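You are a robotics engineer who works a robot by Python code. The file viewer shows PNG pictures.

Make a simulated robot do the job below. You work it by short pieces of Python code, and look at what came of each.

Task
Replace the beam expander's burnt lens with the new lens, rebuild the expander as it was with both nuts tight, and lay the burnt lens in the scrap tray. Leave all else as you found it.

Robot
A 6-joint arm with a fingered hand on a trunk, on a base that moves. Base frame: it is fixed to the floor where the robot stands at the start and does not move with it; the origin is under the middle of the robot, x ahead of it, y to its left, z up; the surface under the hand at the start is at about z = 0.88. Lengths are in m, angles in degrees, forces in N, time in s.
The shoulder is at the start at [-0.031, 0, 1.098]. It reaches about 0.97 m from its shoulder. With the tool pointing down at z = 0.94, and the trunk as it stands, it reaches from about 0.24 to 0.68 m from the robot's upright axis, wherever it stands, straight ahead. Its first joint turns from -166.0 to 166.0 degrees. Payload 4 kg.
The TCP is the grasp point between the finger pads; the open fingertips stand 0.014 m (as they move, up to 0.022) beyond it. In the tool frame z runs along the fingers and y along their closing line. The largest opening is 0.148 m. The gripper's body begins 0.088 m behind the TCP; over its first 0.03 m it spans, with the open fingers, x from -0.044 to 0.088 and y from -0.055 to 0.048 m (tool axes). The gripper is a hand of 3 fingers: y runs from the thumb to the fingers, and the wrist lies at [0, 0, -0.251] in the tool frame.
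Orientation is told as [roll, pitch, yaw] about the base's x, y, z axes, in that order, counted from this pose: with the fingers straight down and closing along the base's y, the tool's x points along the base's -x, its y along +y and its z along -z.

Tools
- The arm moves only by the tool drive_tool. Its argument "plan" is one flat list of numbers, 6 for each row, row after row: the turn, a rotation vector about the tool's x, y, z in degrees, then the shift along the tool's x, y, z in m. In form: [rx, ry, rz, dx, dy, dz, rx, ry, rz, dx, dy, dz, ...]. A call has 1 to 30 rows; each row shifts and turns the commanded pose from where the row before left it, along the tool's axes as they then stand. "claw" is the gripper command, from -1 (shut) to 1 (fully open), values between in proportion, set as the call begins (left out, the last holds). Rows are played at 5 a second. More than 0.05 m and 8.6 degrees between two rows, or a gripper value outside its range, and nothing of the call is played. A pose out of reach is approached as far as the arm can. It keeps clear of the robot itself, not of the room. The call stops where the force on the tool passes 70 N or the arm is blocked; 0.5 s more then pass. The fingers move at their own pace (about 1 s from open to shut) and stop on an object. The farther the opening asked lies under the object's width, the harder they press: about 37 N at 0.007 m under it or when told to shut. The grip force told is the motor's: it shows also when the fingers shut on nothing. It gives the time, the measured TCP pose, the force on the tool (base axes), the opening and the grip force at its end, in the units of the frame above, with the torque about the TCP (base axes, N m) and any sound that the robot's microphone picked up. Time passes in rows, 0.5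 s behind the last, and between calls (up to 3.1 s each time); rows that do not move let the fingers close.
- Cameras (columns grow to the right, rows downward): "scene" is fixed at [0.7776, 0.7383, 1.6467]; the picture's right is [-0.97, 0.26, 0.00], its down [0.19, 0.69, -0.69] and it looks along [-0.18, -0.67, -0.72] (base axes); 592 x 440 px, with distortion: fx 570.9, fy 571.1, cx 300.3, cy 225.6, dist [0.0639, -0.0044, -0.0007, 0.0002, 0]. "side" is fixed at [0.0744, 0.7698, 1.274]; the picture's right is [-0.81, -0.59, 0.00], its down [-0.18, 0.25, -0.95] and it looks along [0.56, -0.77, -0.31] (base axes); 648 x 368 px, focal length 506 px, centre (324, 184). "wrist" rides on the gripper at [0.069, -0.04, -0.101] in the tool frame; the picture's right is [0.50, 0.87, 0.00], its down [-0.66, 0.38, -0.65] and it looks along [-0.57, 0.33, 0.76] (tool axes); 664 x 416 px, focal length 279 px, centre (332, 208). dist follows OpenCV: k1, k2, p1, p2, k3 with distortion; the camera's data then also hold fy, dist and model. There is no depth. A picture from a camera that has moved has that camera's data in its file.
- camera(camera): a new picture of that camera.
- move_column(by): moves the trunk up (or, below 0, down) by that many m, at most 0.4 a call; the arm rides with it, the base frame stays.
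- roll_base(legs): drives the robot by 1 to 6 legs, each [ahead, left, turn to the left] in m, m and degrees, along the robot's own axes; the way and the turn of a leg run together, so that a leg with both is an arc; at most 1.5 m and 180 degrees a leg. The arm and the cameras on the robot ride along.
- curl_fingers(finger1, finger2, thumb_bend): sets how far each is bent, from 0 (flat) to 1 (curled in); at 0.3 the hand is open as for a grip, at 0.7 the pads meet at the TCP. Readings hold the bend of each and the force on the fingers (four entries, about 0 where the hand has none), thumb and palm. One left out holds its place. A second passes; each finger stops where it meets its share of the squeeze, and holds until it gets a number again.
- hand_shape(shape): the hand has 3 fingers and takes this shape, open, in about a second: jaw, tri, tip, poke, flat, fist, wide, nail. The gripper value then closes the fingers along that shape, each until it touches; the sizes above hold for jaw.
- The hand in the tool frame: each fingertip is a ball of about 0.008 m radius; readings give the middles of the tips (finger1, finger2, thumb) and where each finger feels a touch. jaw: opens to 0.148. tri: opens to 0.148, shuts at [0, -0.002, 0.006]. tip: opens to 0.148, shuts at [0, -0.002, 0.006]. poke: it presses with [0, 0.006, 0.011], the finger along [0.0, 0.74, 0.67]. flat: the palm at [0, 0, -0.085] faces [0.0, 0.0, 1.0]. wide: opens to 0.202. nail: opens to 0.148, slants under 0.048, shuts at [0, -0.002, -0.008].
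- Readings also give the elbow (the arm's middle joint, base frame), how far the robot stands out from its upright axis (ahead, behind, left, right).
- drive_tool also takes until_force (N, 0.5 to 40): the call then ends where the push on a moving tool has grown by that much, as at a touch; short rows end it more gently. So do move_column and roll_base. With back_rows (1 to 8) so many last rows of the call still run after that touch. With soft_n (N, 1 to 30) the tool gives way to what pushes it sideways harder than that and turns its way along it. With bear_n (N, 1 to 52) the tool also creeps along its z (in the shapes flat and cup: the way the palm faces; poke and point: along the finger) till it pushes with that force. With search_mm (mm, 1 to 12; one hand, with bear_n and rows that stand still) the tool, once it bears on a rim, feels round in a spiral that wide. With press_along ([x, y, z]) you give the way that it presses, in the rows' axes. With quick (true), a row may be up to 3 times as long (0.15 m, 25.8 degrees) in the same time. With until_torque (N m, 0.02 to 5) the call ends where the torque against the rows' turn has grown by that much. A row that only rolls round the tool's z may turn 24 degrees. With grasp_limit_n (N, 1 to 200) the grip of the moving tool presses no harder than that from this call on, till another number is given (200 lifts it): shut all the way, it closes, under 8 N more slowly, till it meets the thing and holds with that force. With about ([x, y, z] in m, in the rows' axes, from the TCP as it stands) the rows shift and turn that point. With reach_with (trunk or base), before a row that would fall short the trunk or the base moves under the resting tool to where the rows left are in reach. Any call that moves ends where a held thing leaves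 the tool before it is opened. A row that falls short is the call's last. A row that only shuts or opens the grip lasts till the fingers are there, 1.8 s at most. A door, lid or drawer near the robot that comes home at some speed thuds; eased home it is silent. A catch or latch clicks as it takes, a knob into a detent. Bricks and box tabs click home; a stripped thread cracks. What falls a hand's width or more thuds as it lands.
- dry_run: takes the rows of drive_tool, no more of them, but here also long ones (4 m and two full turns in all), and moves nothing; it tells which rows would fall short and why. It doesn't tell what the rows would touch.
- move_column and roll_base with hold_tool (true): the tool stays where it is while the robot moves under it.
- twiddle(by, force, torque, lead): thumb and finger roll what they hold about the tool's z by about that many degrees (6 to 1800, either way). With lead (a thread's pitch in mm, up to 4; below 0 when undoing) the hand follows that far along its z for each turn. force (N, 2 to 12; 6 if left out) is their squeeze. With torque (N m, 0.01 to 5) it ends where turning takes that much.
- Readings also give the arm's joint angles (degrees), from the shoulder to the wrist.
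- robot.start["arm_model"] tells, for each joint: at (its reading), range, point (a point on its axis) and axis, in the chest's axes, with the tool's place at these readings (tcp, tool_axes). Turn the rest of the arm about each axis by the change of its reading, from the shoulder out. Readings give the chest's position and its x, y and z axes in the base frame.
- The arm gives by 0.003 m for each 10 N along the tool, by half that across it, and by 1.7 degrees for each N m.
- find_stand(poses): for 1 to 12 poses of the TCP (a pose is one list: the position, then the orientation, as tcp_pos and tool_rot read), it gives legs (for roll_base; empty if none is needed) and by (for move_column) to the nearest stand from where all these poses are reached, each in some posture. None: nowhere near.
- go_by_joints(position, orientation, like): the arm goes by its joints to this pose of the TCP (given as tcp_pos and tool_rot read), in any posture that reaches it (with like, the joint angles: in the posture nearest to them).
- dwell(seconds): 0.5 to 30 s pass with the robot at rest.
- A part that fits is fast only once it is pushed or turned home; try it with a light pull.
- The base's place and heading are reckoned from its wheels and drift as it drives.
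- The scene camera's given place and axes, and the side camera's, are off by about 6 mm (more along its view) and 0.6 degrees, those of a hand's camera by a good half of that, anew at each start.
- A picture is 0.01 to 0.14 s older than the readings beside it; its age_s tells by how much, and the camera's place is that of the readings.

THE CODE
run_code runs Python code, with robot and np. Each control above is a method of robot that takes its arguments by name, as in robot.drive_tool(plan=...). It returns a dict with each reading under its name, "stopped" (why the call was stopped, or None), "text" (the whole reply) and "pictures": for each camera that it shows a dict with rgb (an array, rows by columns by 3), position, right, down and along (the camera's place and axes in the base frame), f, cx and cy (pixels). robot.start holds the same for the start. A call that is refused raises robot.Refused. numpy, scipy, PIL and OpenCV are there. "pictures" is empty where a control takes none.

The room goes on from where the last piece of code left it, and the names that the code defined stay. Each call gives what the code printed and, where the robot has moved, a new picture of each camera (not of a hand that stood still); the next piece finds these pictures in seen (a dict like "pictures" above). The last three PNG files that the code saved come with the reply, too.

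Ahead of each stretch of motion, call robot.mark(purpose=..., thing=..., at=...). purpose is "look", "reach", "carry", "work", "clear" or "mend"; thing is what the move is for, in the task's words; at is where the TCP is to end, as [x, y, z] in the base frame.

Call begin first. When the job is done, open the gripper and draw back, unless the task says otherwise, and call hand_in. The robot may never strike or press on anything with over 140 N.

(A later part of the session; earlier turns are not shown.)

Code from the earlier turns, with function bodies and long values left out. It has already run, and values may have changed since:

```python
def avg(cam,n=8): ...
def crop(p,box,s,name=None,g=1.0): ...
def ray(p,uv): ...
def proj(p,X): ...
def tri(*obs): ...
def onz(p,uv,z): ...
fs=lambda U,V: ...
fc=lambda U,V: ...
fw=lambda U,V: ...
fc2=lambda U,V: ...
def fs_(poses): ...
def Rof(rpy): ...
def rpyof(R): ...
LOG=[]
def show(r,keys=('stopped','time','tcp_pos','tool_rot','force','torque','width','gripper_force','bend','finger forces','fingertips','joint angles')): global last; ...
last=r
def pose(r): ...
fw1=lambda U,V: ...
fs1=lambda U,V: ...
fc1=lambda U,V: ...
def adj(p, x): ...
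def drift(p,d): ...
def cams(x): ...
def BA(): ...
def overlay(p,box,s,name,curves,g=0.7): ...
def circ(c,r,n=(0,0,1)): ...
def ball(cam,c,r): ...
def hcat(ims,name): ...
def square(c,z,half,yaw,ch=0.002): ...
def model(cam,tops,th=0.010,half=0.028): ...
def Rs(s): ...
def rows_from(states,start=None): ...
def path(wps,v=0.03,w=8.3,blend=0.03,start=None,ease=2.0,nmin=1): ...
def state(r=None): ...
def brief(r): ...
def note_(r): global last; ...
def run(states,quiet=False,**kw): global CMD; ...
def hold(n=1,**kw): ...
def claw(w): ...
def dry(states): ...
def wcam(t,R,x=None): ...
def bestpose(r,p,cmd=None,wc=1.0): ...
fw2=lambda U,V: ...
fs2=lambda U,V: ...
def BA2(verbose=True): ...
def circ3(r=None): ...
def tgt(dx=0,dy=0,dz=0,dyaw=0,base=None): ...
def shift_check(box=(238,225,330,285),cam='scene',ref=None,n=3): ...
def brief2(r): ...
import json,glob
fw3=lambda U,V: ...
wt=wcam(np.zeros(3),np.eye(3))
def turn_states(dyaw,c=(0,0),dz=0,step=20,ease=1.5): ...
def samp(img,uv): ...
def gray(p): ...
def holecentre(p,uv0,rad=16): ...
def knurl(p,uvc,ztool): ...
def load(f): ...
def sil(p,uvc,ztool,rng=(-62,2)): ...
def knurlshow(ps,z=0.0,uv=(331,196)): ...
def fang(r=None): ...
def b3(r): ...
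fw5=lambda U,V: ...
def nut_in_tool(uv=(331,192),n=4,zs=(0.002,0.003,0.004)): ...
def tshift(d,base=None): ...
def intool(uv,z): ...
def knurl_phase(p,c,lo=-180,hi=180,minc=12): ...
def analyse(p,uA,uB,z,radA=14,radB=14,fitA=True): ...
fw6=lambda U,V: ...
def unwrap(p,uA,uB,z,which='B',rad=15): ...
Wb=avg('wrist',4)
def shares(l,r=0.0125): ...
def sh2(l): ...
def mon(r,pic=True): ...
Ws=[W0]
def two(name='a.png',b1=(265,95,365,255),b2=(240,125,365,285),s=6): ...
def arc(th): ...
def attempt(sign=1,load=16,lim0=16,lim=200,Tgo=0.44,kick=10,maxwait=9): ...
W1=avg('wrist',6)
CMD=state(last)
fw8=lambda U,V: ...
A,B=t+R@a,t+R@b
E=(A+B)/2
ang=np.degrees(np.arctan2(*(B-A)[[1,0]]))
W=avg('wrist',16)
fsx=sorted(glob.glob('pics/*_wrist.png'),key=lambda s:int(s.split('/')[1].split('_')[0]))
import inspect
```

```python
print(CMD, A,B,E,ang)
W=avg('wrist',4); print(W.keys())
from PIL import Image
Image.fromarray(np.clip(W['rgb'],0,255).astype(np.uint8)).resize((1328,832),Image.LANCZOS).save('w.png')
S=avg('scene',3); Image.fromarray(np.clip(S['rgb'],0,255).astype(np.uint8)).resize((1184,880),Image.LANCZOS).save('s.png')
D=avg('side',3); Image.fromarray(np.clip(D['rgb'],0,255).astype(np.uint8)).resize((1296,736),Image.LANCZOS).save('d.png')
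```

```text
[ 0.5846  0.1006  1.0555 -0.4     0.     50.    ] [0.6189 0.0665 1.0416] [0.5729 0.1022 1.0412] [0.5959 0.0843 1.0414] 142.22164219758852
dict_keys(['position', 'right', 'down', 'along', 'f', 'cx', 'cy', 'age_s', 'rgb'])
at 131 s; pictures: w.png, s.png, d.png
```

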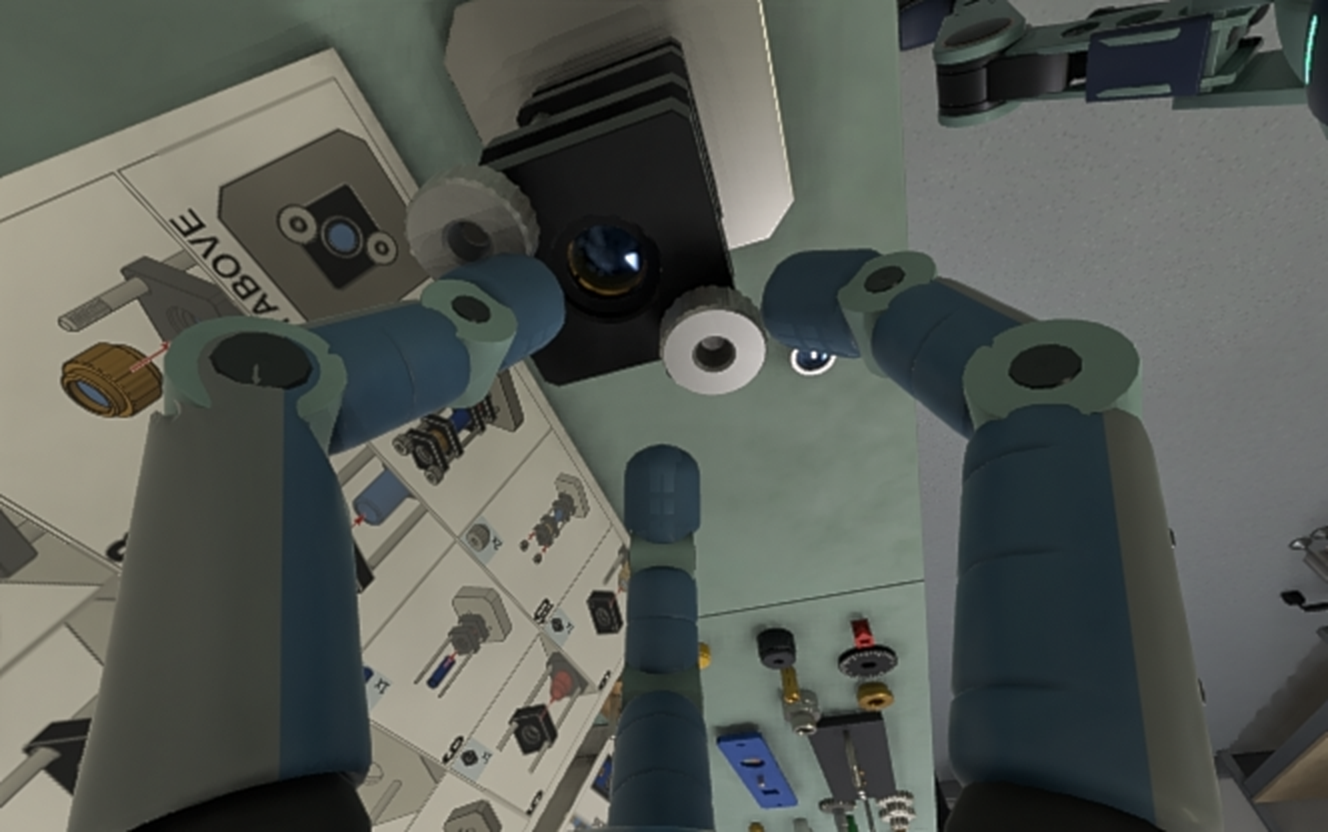

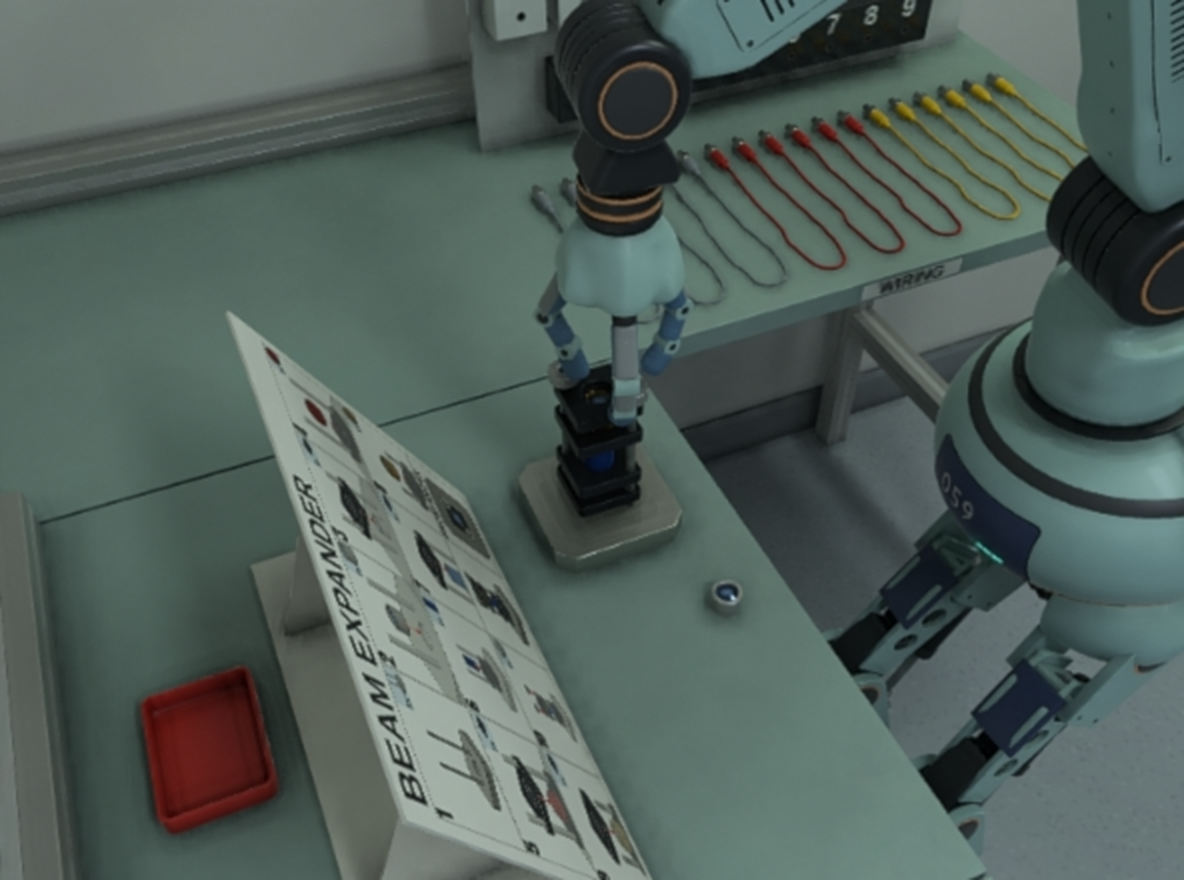

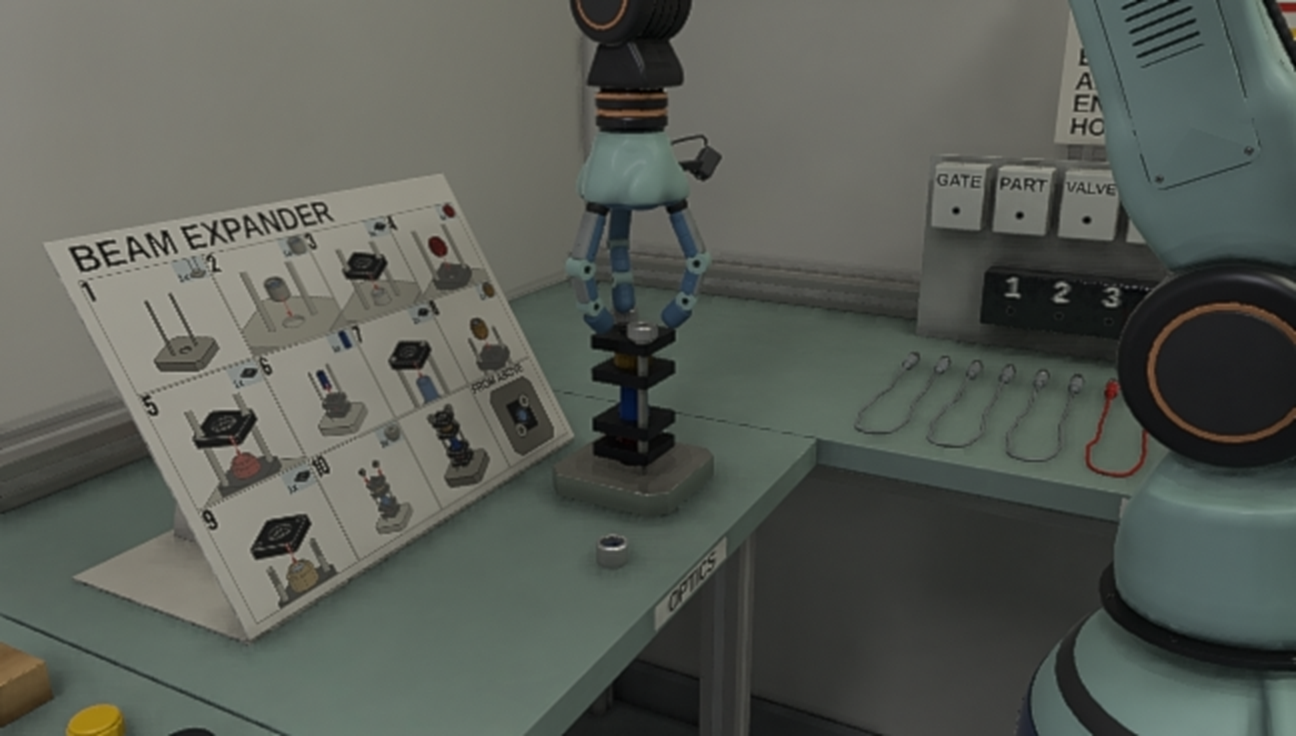

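```python
print(wt)
uB,_=holecentre(W,(357,176),15); print(uB, intool(uB,0.0145))
print(knurl_phase(W,intool(uB,0.0145)))
crop(W,(300,120,410,215),10,'a.png',0.7)
t,R=bestpose(last,W); print(t, rpyof(R) if callable(rpyof) else None, t+R@intool(uB,0.0145))
```

```text
{'position': array([ 0.0638, -0.0364, -0.0942]), 'right': array([0.5008, 0.8656, 0.0017]), 'down': array([-0.6575,  0.3817, -0.6496]), 'along': array([-0.5629,  0.3242,  0.7603]), 'f': 279.2, 'cx': 332.0, 'cy': 208.0}
[357.2227 177.1995] [0.0056 0.0106 0.0145]
(np.float64(14.12378156935883), np.float64(0.011074215632464636), np.float64(214.30971146290145))
[0.5846 0.0997 1.0558] [-0.3488 -0.0186 50.0477] [0.5729 0.1022 1.0413]
at 131 s; pictures: a.png
```

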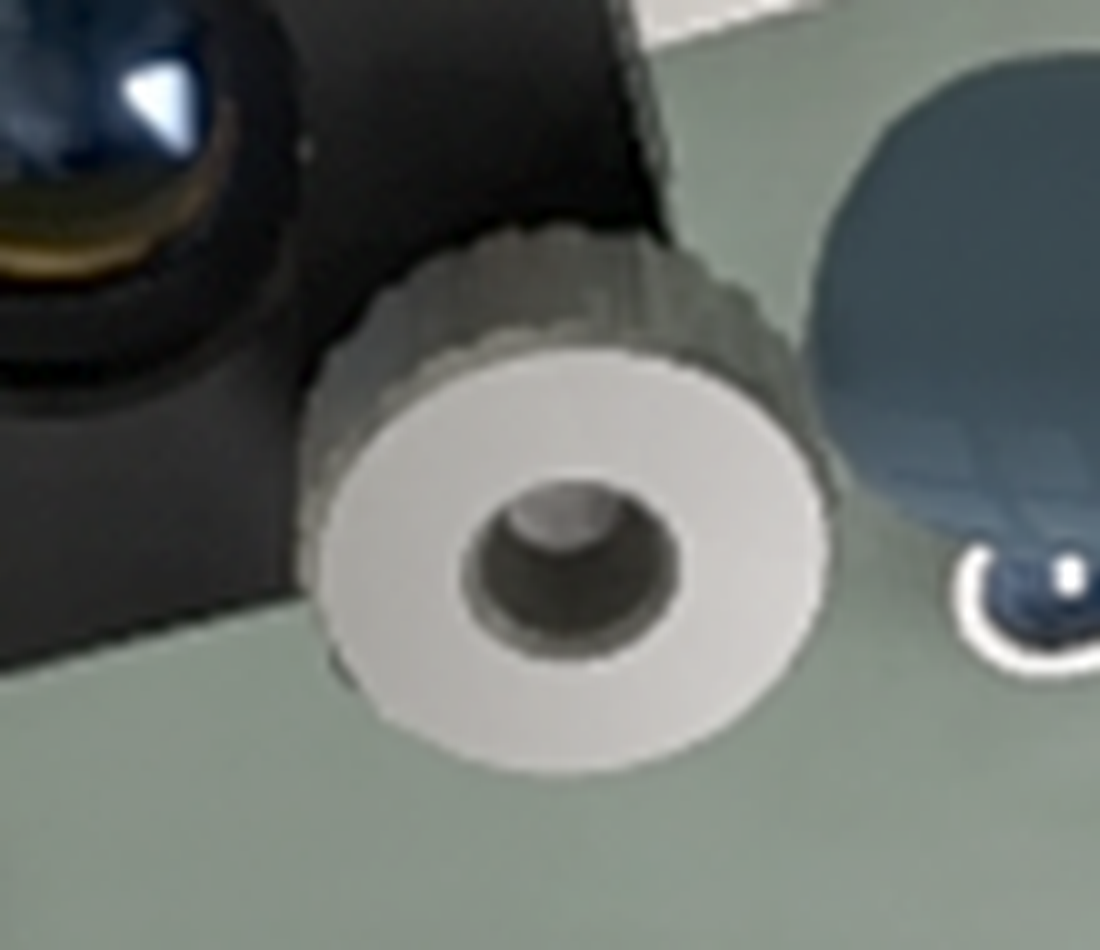

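```python
robot.mark(purpose="reach",thing="nut",at=[0.5729,0.1022,1.042])
off=CMD[:3]-t   # command minus best estimate of the true pose
g=np.r_[B[0]+off[0],B[1]+off[1],1.0420,0,0,22.]
g1=g.copy(); g1[2]=1.054; g1[5]=32
r=run(path([g1,g],v=0.008,w=8,blend=0.004),quiet=True); b3(r)
W=avg('wrist',3); uvc,ax=holecentre(W,(332,195),17); print(uvc,ax)
for z in (-0.001,0,0.001): print((intool(uvc,z)*1000).round(1))
print(bestpose(last,W,CMD)[0], knurl_phase(W,intool(uvc,0.0)))
crop(W,(200,70,460,300),4,'a.png',0.7)
```

```text
t=132.3  pos=[0.5737 0.1029 1.0409] yaw=22.0 F=[ 0.  -0.3  0.6] Ftool=[ 0.1 -0.3 -0.6] Tz=-0.01 w=0.0502 gf=0.0 ff=[0.0, 0.1, 0.1] lag=[-1.  2.  1.] tipz=[5.2 5.2 5.8] J7=-112.1
[331.3797 191.7695] (17.89979362487793, 22.779312133789062)
[ 2.3 -1.4 -1. ]
[ 1.7 -1.   0. ]
[ 1.  -0.6  1. ]
[0.5732 0.1028 1.0421] (np.float64(12.865685463555913), np.float64(0.03446855605423073), np.float64(108.7809328610629))
at 132 s; pictures: scene, wrist, side, a.png
```

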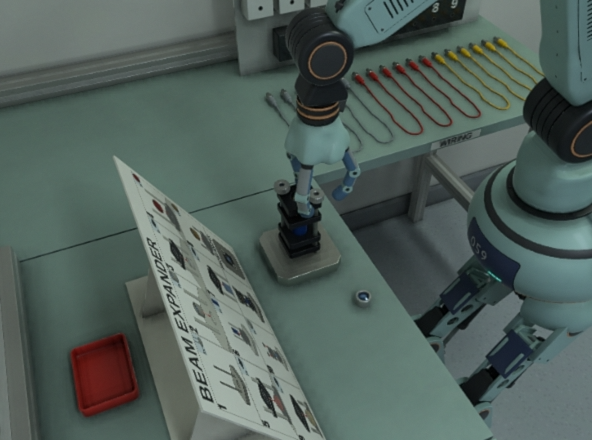

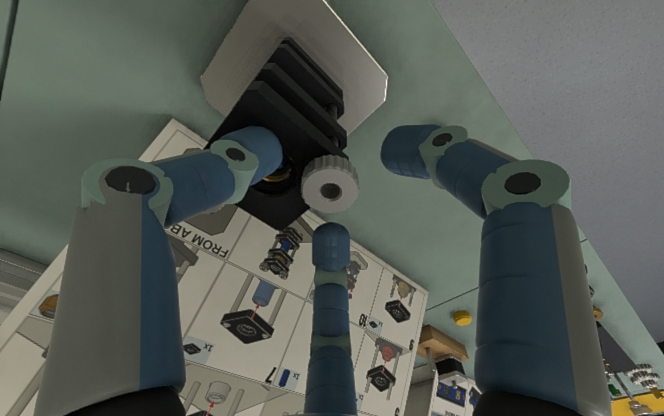

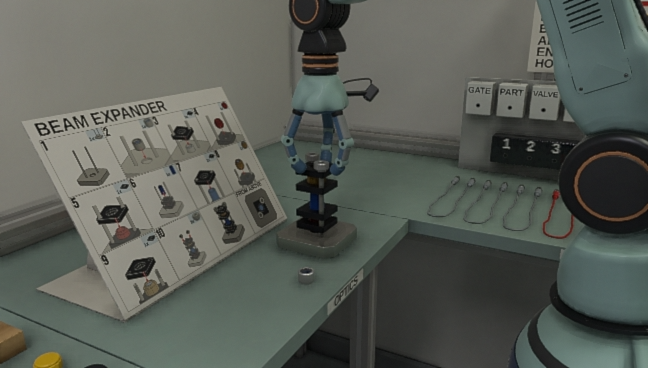

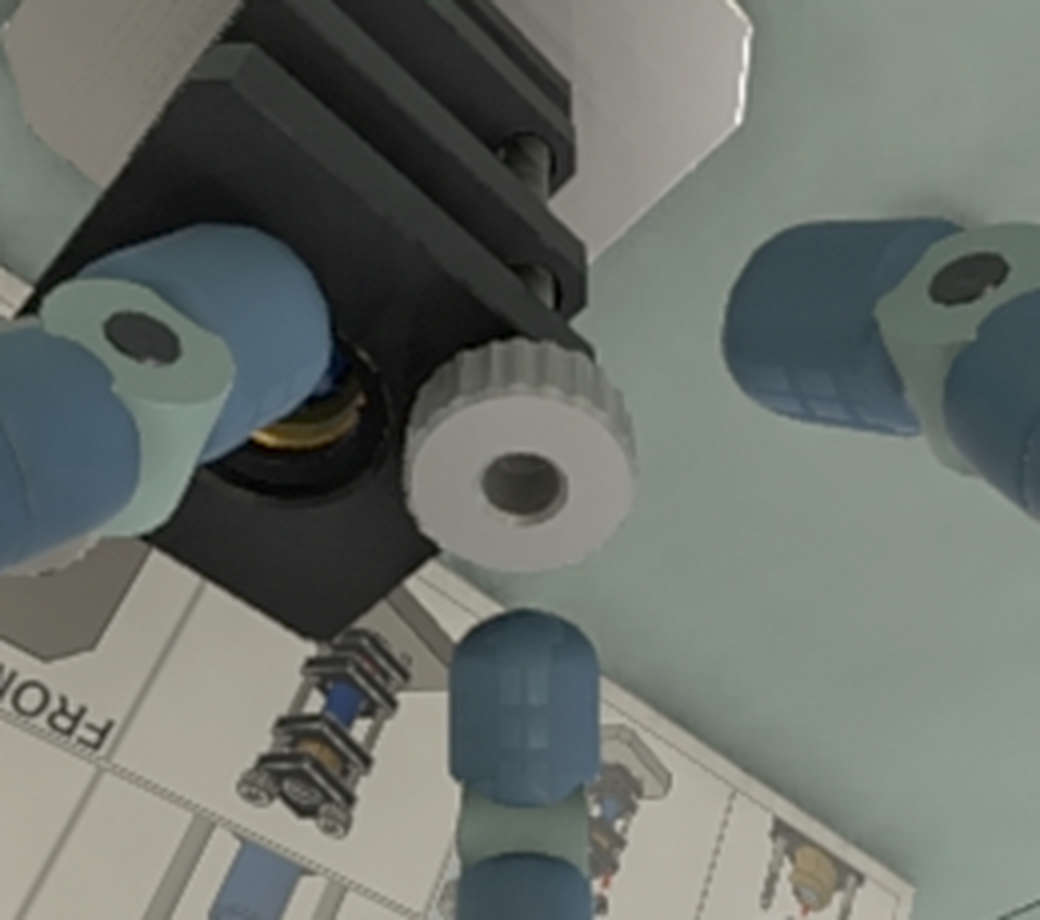

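```python
from scipy.ndimage import gaussian_filter1d as gf1
def side_phase(p,c,half=42):
    g=gray(p); camd=np.arctan2(*(wt['position']-c)[[1,0]]); a=camd+np.radians(np.arange(-half,half+.1,0.5)); zz=np.linspace(0.003,0.008,8)
    X=np.stack([c[0]+0.0122*np.cos(a)[None]+0*zz[:,None],c[1]+0.0122*np.sin(a)[None]+0*zz[:,None],c[2]+zz[:,None]+0*a[None]],-1)
    m=samp(g,proj(wt,X.reshape(-1,3))).reshape(len(zz),-1).mean(0); e=m/gf1(m,15)-1; w=np.hanning(len(a))
    z=(e*w*np.exp(1j*24*a)).sum()/w.sum(); return np.degrees(np.angle(z))/24%15,abs(z)
PICS=[]
def mon2(r,n=1,zt=0.0005,uv=(332,194)):
    R=Rof(r['tool_rot']); F=R.T@np.array(r.get('mean force',r['force'])); Tz=(R.T@np.array(r['torque']))[2]
    f=np.array([r['finger forces'][i] for i in (0,1,4)]); T=np.array(r['fingertips'])
    s=f"t={r['time']} {r['stopped'] or ''} yaw={r['tool_rot'][2]} T={Tz:.2f} F={F.round(1)} f={f.round(0)} w={r['width']*1000:.1f} gf={r['gripper_force']} lag={fang(r).round(0)} r={(np.hypot(T[:,0],T[:,1])*1000).round(1)} z={(T[:,2]*1000).round(1)}"
    ph=None
    if n:
        W=avg('wrist',n); PICS.append((r['time'],r['tool_rot'][2],W))
        try:
            uvc,ax=holecentre(W,uv,17); c=intool(uvc,zt); p1=side_phase(W,c); p2=knurl_phase(W,c); y=r['tool_rot'][2]
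            ph=(y-p1[0])%15
            s+=f" c={(c[:2]*1000).round(1)} nut={(y-p1[0])%15:.1f}({p1[1]:.3f}) {(y-p2[0])%15:.1f}({p2[1]:.3f})"
        except Exception as e: s+=' '+repr(e)[:40]
    print(s); return F,Tz,f,ph
mon2(last,2,0.001)
robot.mark(purpose="work",thing="nut",at=[0.5729,0.1022,1.0415])
r=run([tshift([0.0009,-0.0005,0.0005])]*3,claw=claw(0.016),grasp_limit_n=16,quiet=True); mon2(r,2)
r=hold(2,quiet=True); mon2(r,2)
```

```text
t=132.3  yaw=22.0 T=0.01 F=[ 0.1 -0.3 -0.6] f=[0. 0. 0.] w=50.2 gf=0.0 lag=[-1.  2.  1.] r=[33.5 32.8 32.6] z=[5.2 5.2 5.8] c=[ 1.  -0.6] nut=6.3(0.063) 8.9(0.039)
t=133.3  yaw=22.0 T=0.03 F=[-0.2 -1.  -1.3] f=[ 7.  8. 10.] w=21.1 gf=13.9 lag=[ 1.  0. -1.] r=[17.4 18.9 19.2] z=[4.3 6.  5.4] c=[-0.  -0.3] nut=6.3(0.062) 7.4(0.025)
t=133.8  yaw=22.0 T=0.03 F=[ 0.3 -1.5 -0.1] f=[ 9. 11. 13.] w=22.3 gf=11.0 lag=[ 1.  0. -1.] r=[17.4 18.9 19.2] z=[4.3 6.  5.4] c=[-0.5 -0.1] nut=6.0(0.063) 7.0(0.028)
at 134 s; pictures: scene, wrist, side
```

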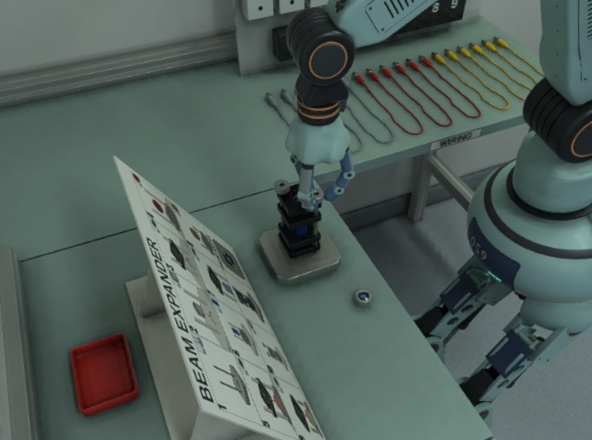

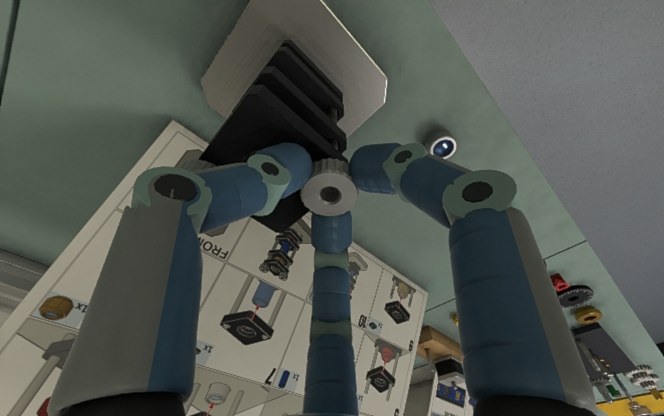

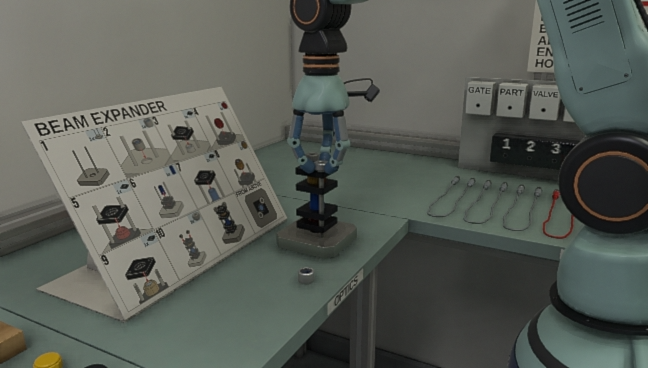

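```python
r=hold(3,grasp_limit_n=200,quiet=True); mon2(r,2)
print(r['text'])
```

```text
t=134.7  yaw=22.0 T=0.06 F=[-0.  -1.1 -0. ] f=[18. 21. 23.] w=22.2 gf=23.8 lag=[ 1. -1.  0.] r=[17.4 17.9 18.2] z=[4.3 5.5 4. ] c=[-0.6 -0. ] nut=6.0(0.058) 7.8(0.023)
time: 134.7
tcp_pos: [0.5716, 0.1015, 1.0406]
tool_rot: [-0.1, 0.1, 22.0]
force: [0.6, -1.3, 0.1]
mean force: [0.42, -1.03, 0.05]
torque: [0.01, -0.05, -0.06]
width: 0.0222
gripper_force: 23.8
shape: tip
bend: [0.66, 0.65, 0.64]
finger forces: [18.2, 21.0, 0.0, 0.0, 23.3, 0.0]
fingertips: [[0.015, 0.0089, 0.0043], [-0.0153, 0.0092, 0.0055], [0.0, -0.0182, 0.004]]
touch: [[0.0108, 0.0067, 0.0057], [-0.011, 0.0063, 0.0057], [0.0002, -0.014, 0.0058]]
joint angles: [8.1, 5.8, 0.0, 108.8, 1.3, 56.7, -112.1]
elbow: [0.2655, 0.1009, 1.4517]
joints allow a turn about the tool's z of: [280.0, -60.0]
trunk travel left (down, up): [-0.25, 0.067]
robot x, y, heading: [0.1627, 0.097, 8.6]
stands out: [0.458, 0.293, 0.343, 0.26]
chest position: [0.1032, 0.0879, 1.1026]
chest axes: [[0.9768, 0.1482, -0.1543], [-0.15, 0.9887, 0.0001], [0.1525, 0.023, 0.988]]
at 135 s; pictures: scene, wrist, side
```

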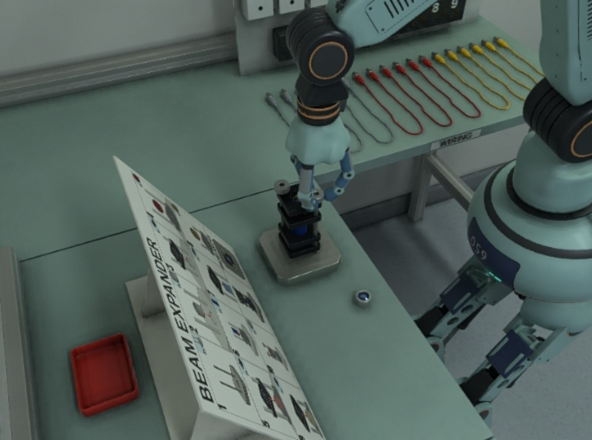

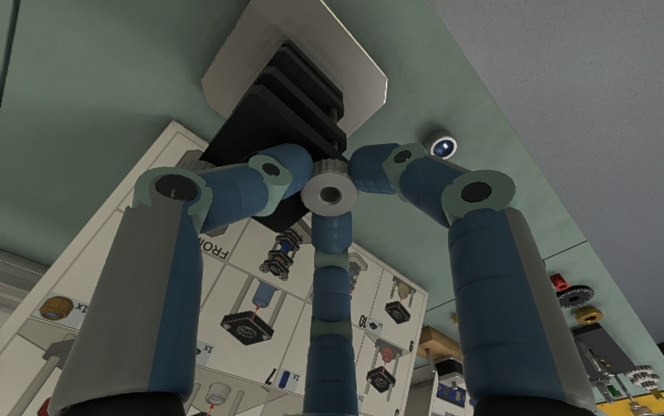

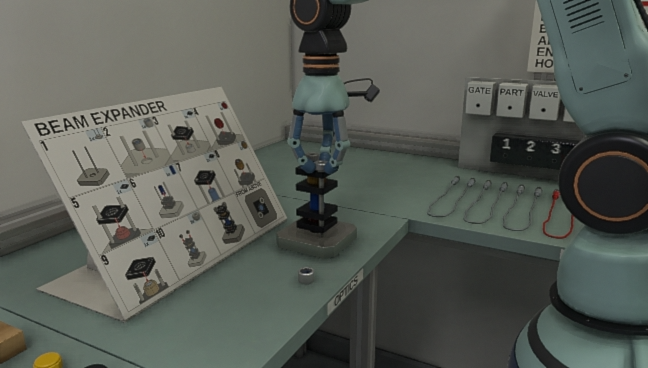

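```python
def rot_about(dyaw,c,F=None,k=0.00010,dz=0.0):
    c=np.r_[c,0.]; ctr=CMD[:3]+Rs(CMD)@c; s=CMD.copy(); s[5]+=dyaw; s[:3]=ctr-Rs(s)@c
    if F is not None:
        d=np.array([F[0],F[1],0.]); d=np.where(np.abs(d)>1.2,d,0)*k; s[:3]+=Rs(s)@d
    s[2]=CMD[2]+dz; return s
def bad(r,F):
    T=np.array(r['fingertips'])
    return bool(r['stopped']) or np.hypot(*F[:2])>7 or T[:,2].min()<0.0018 or np.abs(fang(r)).max()>24
TH=(-0.0003,-0.0133)
r=hold(2,claw=claw(0.0105),quiet=True); F,Tz,f,ph=mon2(r,1)
for dy in (3,3,2):
    r=run([rot_about(dy,TH,F)],quiet=True); F,Tz,f,ph=mon2(r,1)
    if bad(r,F): print('abort'); r=hold(1,claw=claw(0.036),quiet=True); mon2(r,1); break
else:
    for i in range(3):
        r=run([rot_about(0,TH,F)],quiet=True); F,Tz,f,ph=mon2(r,1)
        if bad(r,F): print('abort'); r=hold(1,claw=claw(0.036),quiet=True); mon2(r,1); break
```

```text
t=135.4  yaw=22.0 T=0.01 F=[ 0.  -1.4 -0.4] f=[20. 23. 26.] w=22.2 gf=25.8 lag=[ 4. -2.  0.] r=[16.1 17.8 18.2] z=[5.  4.9 4. ] c=[-0.6 -0. ] nut=6.1(0.065) 7.6(0.024)
t=136.1  yaw=25.0 T=0.06 F=[0.4 0.3 0.1] f=[26. 28. 33.] w=22.2 gf=34.4 lag=[2. 2. 0.] r=[16.6 17.9 18.2] z=[4.1 6.  4. ] c=[-0.8  0.2] nut=5.9(0.064) 6.9(0.024)
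t=136.8  yaw=27.9 T=0.11 F=[-2.5 -0.6  0.5] f=[24. 29. 32.] w=22.4 gf=36.8 lag=[6. 2. 0.] r=[17.9 17.9 18.2] z=[4.3 6.  4. ] c=[-0.7  0.2] nut=6.8(0.058) 7.6(0.019)
t=137.5  yaw=30.1 T=0.07 F=[-3.8 -0.2  1.1] f=[31. 36. 39.] w=22.4 gf=36.9 lag=[ 5.  9. -1.] r=[16.2 18.1 17. ] z=[3.6 4.4 4.7] c=[-1.2  0.4] nut=6.8(0.062) 8.1(0.018)
t=137.8  yaw=30.1 T=0.11 F=[-2.7 -2.9 -0.2] f=[31. 35. 40.] w=22.4 gf=36.9 lag=[ 5.  9. -1.] r=[16.2 17.  17. ] z=[3.6 5.1 4.7] c=[-1.1  0.3] nut=6.8(0.064) 7.5(0.028)
t=138.4  yaw=30.0 T=0.15 F=[-2.3  1.7  0.5] f=[33. 36. 38.] w=22.4 gf=37.1 lag=[ 5.  4. -1.] r=[16.2 18.2 17. ] z=[3.6 4.9 4.7] c=[-0.9  0.5] nut=7.3(0.057) 8.5(0.022)
t=139.0  yaw=29.9 T=0.13 F=[-2.6 -1.  -0.3] f=[33. 34. 39.] w=22.4 gf=37.3 lag=[ 4.  4. -1.] r=[15.7 18.2 17. ] z=[4.8 4.9 4.7] c=[-0.8  0.2] nut=7.5(0.058) 8.1(0.027)
at 139 s; pictures: scene, wrist, side
```

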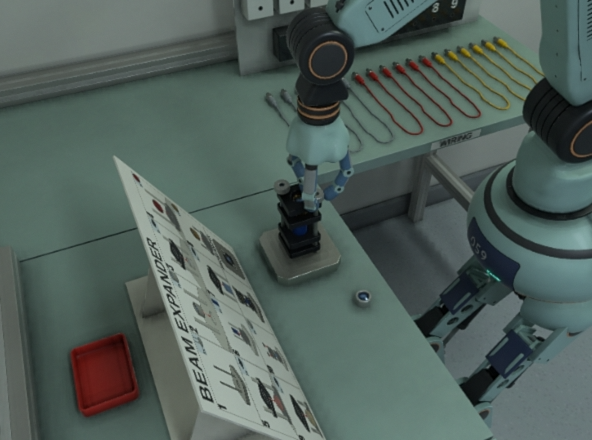

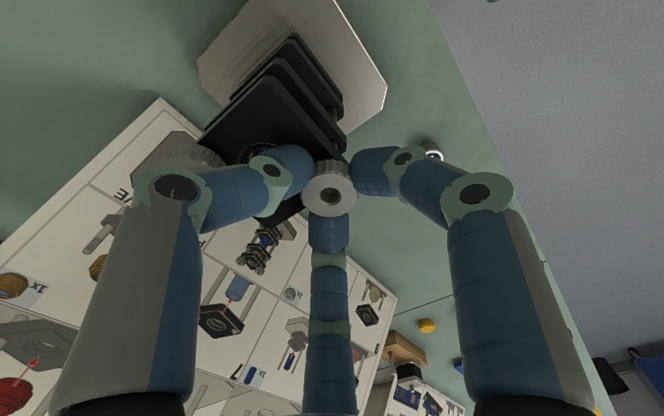

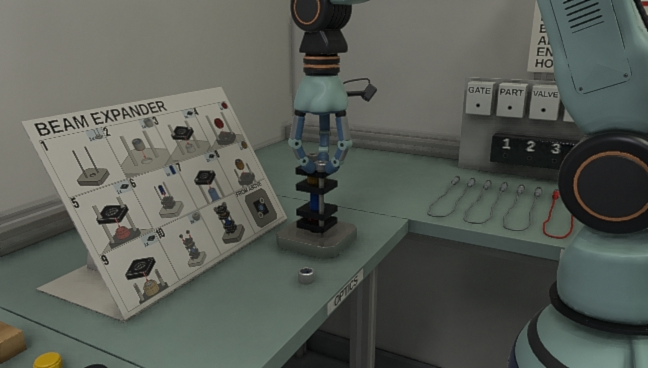

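```python
def step(dyaw,F,Fx0=0.5):
    # pivot between the nut's axis and the thumb's contact, by the side force
    a=np.clip(0.45+0.18*(F[0]-Fx0)*np.sign(dyaw or 1),0,1)
    Fe=np.array([F[0]-Fx0,F[1],0])
    return rot_about(dyaw,(-0.0008,-0.0133*a),Fe,k=0.00007)
for i in range(8):
    lag=fang(last)[:2].mean()
    dy=2.0 if lag<8 else (1.0 if lag<10 else 0)
    r=run([step(dy,F)],quiet=True); F,Tz,f,ph=mon2(r,1)
    if bad(r,F): print('abort'); r=hold(1,claw=claw(0.036),quiet=True); mon2(r,1); break
    if Tz>0.42: break
```

```text
t=139.5  yaw=31.6 T=0.19 F=[-2.6 -1.6 -0.6] f=[35. 33. 40.] w=22.4 gf=36.9 lag=[ 2.  4. -1.] r=[16.4 16.6 18.8] z=[4.4 4.7 5.7] c=[-0.6  0.1] nut=10.8(0.062) 11.9(0.024)
t=140.8  yaw=33.8 T=0.18 F=[-1.5 -0.1  0.4] f=[36. 33. 38.] w=22.4 gf=37.0 lag=[ 2.  4. -0.] r=[16.4 16.6 16.7] z=[4.4 4.7 4.2] c=[-0.4  0.1] nut=13.0(0.074) 13.8(0.024)
t=141.5  yaw=35.9 T=0.21 F=[-1.9  1.1  3. ] f=[37. 32. 37.] w=22.2 gf=37.4 lag=[-0. -4. -0.] r=[17.5 16.6 16.7] z=[5.1 4.9 4.2] c=[-0.  0.] nut=1.4(0.072) 1.9(0.027)
t=142.2  yaw=37.5 T=0.18 F=[-2.   2.4  3. ] f=[37. 32. 36.] w=22.2 gf=36.8 lag=[-0. -4. -0.] r=[17.5 16.6 16.7] z=[5.1 4.9 4.2] c=[-0.   0.1] nut=3.6(0.087) 4.3(0.030)
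t=142.8  yaw=39.5 T=0.22 F=[-0.2  2.4  2.8] f=[37. 32. 37.] w=22.2 gf=37.3 lag=[-0.  0.  0.] r=[17.5 16.3 17.8] z=[5.1 4.7 5.3] c=[-0.  -0.1] nut=4.1(0.077) 4.5(0.025)
t=143.2  yaw=41.5 T=0.25 F=[-0.3 -0.6  0.6] f=[35. 33. 39.] w=22.2 gf=37.2 lag=[-0.  2.  0.] r=[17.5 16.6 17.8] z=[5.1 5.5 5.3] c=[-0.3 -0.4] nut=4.2(0.080) 5.2(0.028)
t=143.6  yaw=43.7 T=0.17 F=[-1.5 -2.5 -0.3] f=[35. 32. 40.] w=22.3 gf=37.4 lag=[-0.  2.  0.] r=[17.5 16.6 17.8] z=[5.1 5.5 5.3] c=[-0.2 -0.5] nut=6.9(0.082) 7.8(0.026)
t=144.0  yaw=45.7 T=0.19 F=[-1.2 -2.3 -0.2] f=[34. 32. 40.] w=22.3 gf=37.2 lag=[-0.  2.  0.] r=[17.5 16.6 17.8] z=[5.1 5.5 5.3] c=[-0.3 -0.6] nut=9.1(0.078) 9.6(0.020)
at 144 s; pictures: scene, wrist, side
```

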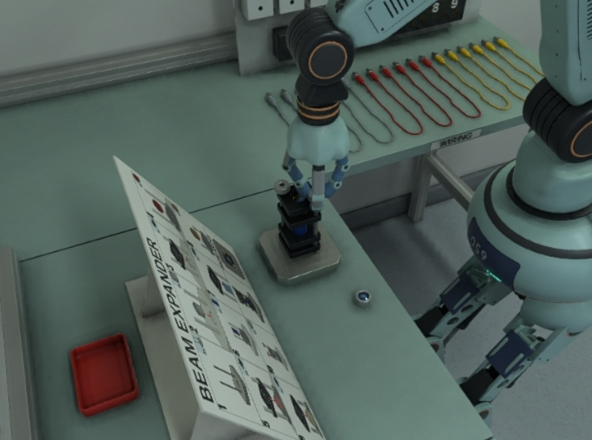

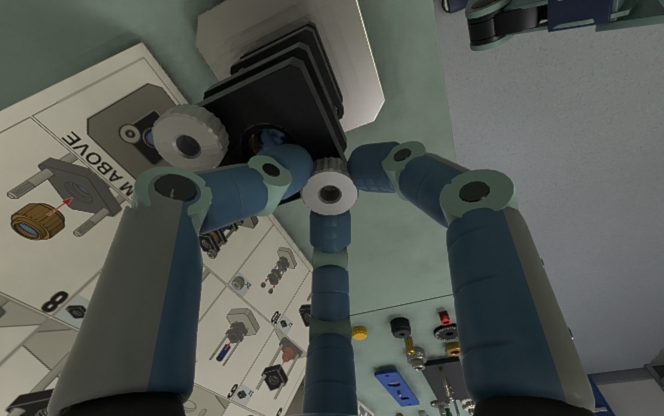

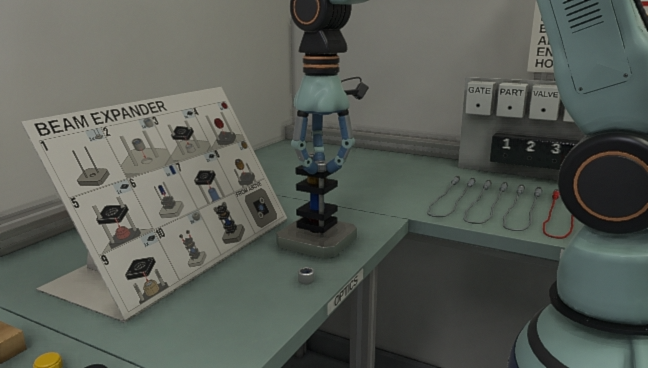

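```python
for i in range(5):
    dy=min(6.0,77.5-CMD[5])
    if dy<=0.5: break
    s=rot_about(dy,(-0.0003,-0.0003),F,k=0.00007,dz=0.00125*dy/360)
    r=run([(CMD+s)/2,s],quiet=True); F,Tz,f,ph=mon2(r,1)
    if bad(r,F): print('abort'); r=hold(1,claw=claw(0.036),quiet=True); mon2(r,1); break
print(last['joint angles'])
```

```text
t=144.7  yaw=51.5 T=0.21 F=[ 0.2 -0.1  0.4] f=[36. 32. 38.] w=22.3 gf=37.2 lag=[-0.  2.  0.] r=[17.5 16.6 17.8] z=[5.1 5.5 5.3] c=[-0.1 -0.4] nut=0.4(0.076) 1.7(0.012)
t=145.3  yaw=57.8 T=0.20 F=[ 0.2 -0.   0.7] f=[36. 32. 38.] w=22.2 gf=36.6 lag=[-0.  4.  0.] r=[17.5 16.2 17.8] z=[5.1 5.  5.3] c=[-0.6 -0.6] nut=4.8(0.056) 8.2(0.010)
t=146.1  yaw=63.9 T=0.17 F=[-1.8  1.   0.2] f=[36. 33. 38.] w=22.2 gf=36.7 lag=[-0.  0.  0.] r=[17.5 17.8 17.8] z=[5.1 4.9 5.3] c=[-0.7 -0.4] nut=11.7(0.048) 14.8(0.010)
t=146.8  yaw=69.8 T=0.17 F=[-2.6  1.1 -0. ] f=[36. 33. 38.] w=22.3 gf=36.7 lag=[-0.  0.  0.] r=[17.5 17.8 17.8] z=[5.1 4.9 5.3] c=[-0.1 -0.4] nut=4.1(0.036) 5.4(0.008)
t=147.6  yaw=76.0 T=0.15 F=[-2.9  0.5  0.3] f=[36. 33. 38.] w=22.3 gf=36.9 lag=[-0.  0.  0.] r=[17.5 17.8 17.8] z=[5.1 4.9 5.3] c=[ 0.1 -0.3] nut=3.5(0.025) 11.1(0.004)
[8.2, 5.8, 0.0, 108.8, 1.4, 56.7, -166.3]
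at 148 s; pictures: scene, wrist, side
```

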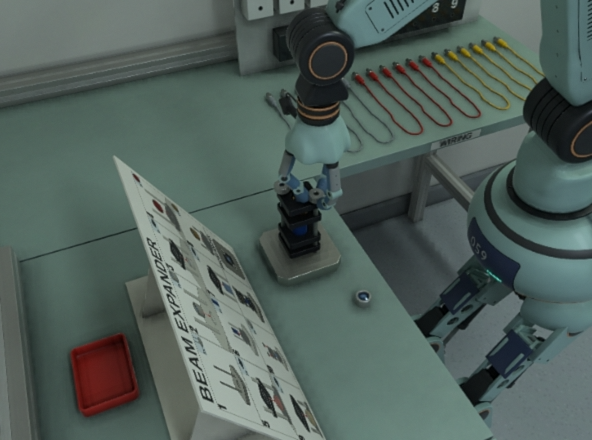

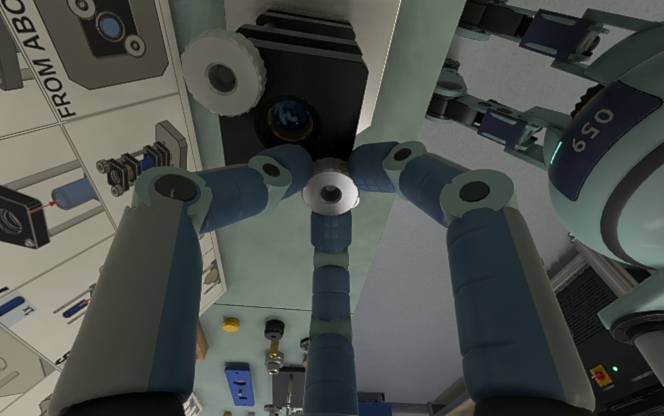

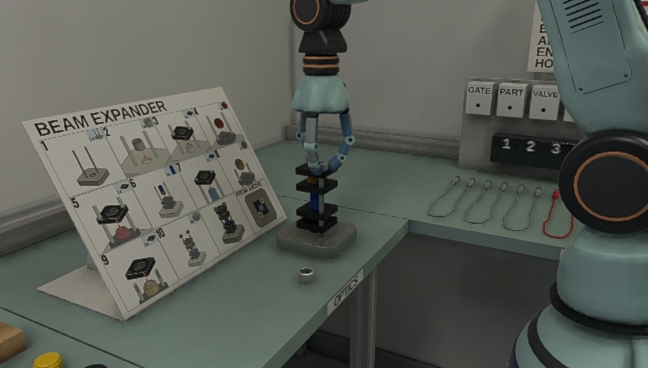

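```python
r=hold(1,claw=claw(0.034),quiet=True); mon2(r,0)
st=turn_states(-(160+166.3),dz=0.0008,step=22)
r=run(st,quiet=True); F,Tz,f,ph=mon2(r,2,0.0012); b3(r)
```

```text
t=149.5  yaw=76.2 T=0.01 F=[-0.6  0.   0.2] f=[0. 0. 1.] w=33.9 gf=0.0 lag=[ 1. -2.  0.] r=[25.4 24.9 23.7] z=[6.9 6.2 6.1]
t=153.3  yaw=109.4 T=-0.01 F=[ 0.8 -0.4  0.6] f=[0. 0. 0.] w=34.7 gf=0.0 lag=[ 1.  3. -0.] r=[25.4 24.9 24.9] z=[6.9 5.8 5.7] c=[-0.  -0.4] nut=15.0(0.021) 13.3(0.014)
t=153.3  pos=[0.5718 0.1001 1.0439] yaw=-250.6 F=[ 0.6 -0.6 -0.6] Ftool=[ 0.8 -0.4  0.6] Tz=0.01 w=0.0347 gf=0.0 ff=[0.0, 0.0, 0.0] lag=[ 1.  3. -0.] tipz=[6.9 5.8 5.7] J7=159.8
at 153 s; pictures: scene, wrist, side
```

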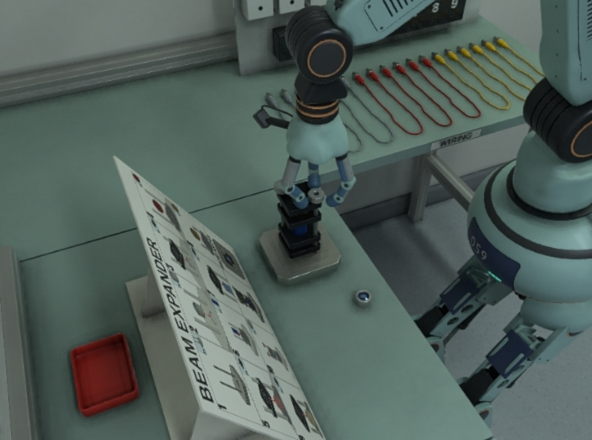

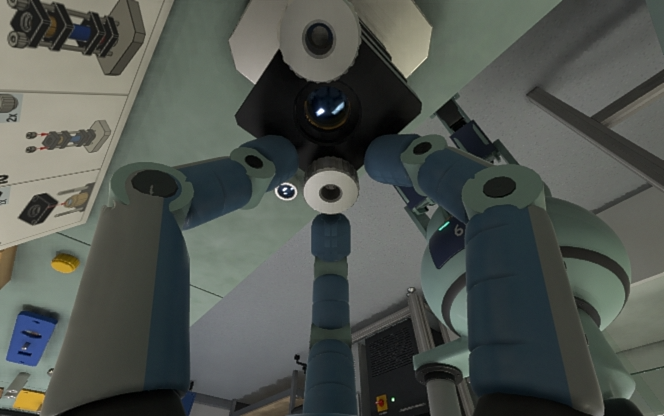

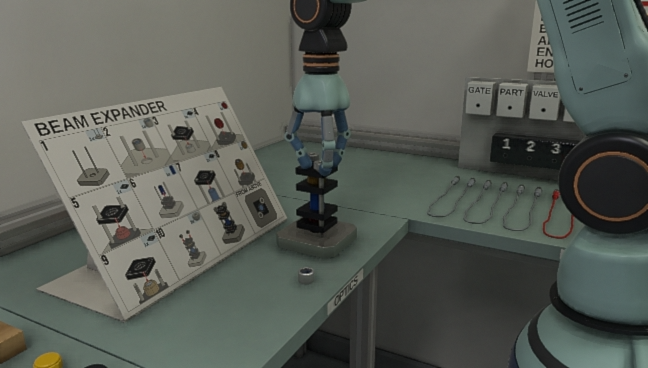

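```python
r=run([tgt(dz=-0.0006)]*3,claw=claw(0.014),grasp_limit_n=20,quiet=True); F,Tz,f,ph=mon2(r,1)
for dy,stp in ((16,5),(24,8),(45,12),(70,16)):
    r=run(turn_states(dy,dz=0.00125*dy/360,step=stp,ease=1.0),quiet=True); F,Tz,f,ph=mon2(r,1)
    if bad(r,F): print('abort'); r=hold(1,claw=claw(0.036),quiet=True); mon2(r,1); break
```

```text
t=154.3  yaw=109.7 T=-0.02 F=[ 0.1 -1.3 -0.5] f=[13. 12. 14.] w=20.5 gf=14.0 lag=[1. 0. 1.] r=[17.5 19.  17. ] z=[6.3 5.6 5.9] c=[-0.7  0.2] nut=12.9(0.017) 14.1(0.006)
t=155.7  yaw=125.5 T=0.12 F=[ 3.8  0.1 -0.3] f=[18. 15. 17.] w=19.4 gf=20.3 lag=[12.  8.  0.] r=[14.9 17.3 16.3] z=[5.  4.9 4.7] c=[-1.4  0.4] nut=13.2(0.026) 13.5(0.018)
t=156.8  yaw=149.3 T=0.15 F=[-0.4  0.8  0.2] f=[20. 16. 19.] w=19.4 gf=20.0 lag=[8. 6. 0.] r=[15.3 15.9 16.3] z=[5.2 5.4 4.7] c=[-0.7 -0.1] nut=6.9(0.020) 7.4(0.027)
t=158.3  yaw=-165.2 T=0.08 F=[-1.1  0.4 -0.3] f=[20. 12. 19.] w=19.3 gf=19.8 lag=[-10. -14.   0.] r=[17.2 14.9 16.3] z=[4.8 4.8 4.7] c=[0.1 0.9] nut=13.5(0.031) 11.6(0.006)
t=160.0  yaw=-95.3 T=0.09 F=[-0.3 -0.1 -0.7] f=[16. 12. 17.] w=20.0 gf=20.5 lag=[6. 2. 0.] r=[15.5 16.9 16.3] z=[5.1 4.6 4.7] c=[-0.2  0.1] nut=7.7(0.012) 6.1(0.033)
at 160 s; pictures: scene, wrist, side
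```

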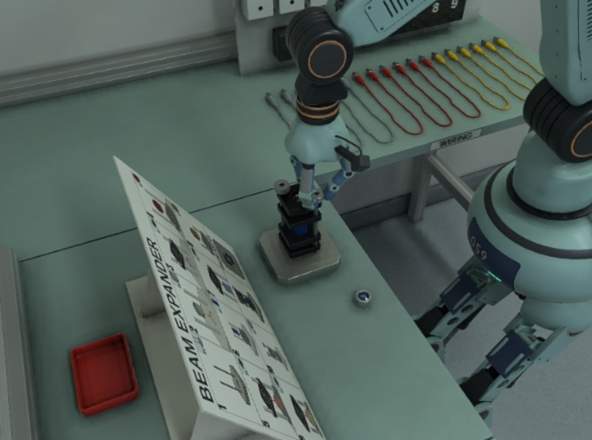

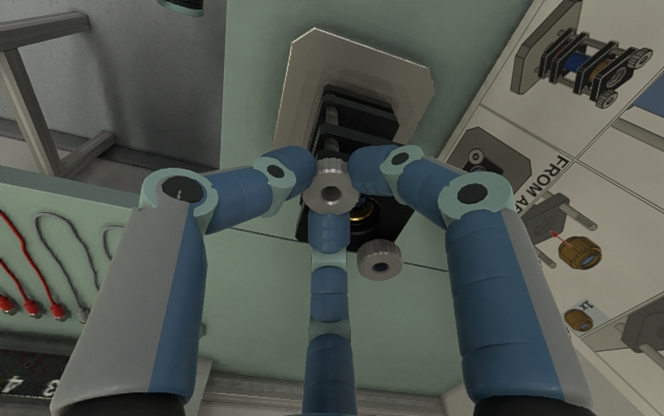

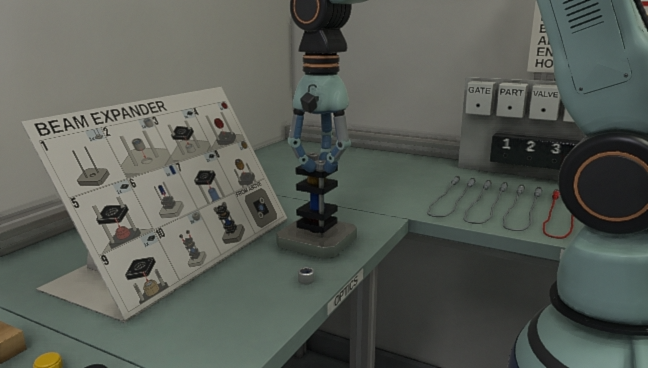

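```python
dy=76-CMD[5]
r=run(turn_states(dy,dz=0.00125*dy/360,step=20),grasp_limit_n=14,quiet=True); F,Tz,f,ph=mon2(r,2); b3(r); print(CMD)
W=PICS[-1][2]; crop(W,(170,10,420,240),4,'a.png',0.7)
```

```text
t=162.5  yaw=76.3 T=0.05 F=[-0.6 -1.8  0.7] f=[11.  6. 11.] w=20.0 gf=13.5 lag=[-2. -2.  0.] r=[16.6 17.2 16.3] z=[4.1 5.1 4.7] c=[-0.3  0.7] nut=5.1(0.015) 2.1(0.011)
t=162.5  pos=[0.5728 0.1012 1.0446] yaw=76.3 F=[ 1.9  0.2 -0.7] Ftool=[-0.6 -1.8  0.7] Tz=-0.05 w=0.02 gf=13.5 ff=[11.0, 5.6, 10.6] lag=[-2. -2.  0.] tipz=[4.1 5.1 4.7] J7=-166.9
[ 0.5727  0.1021  1.0429  0.      0.     76.    ]
at 162 s; pictures: scene, wrist, side, a.png
```

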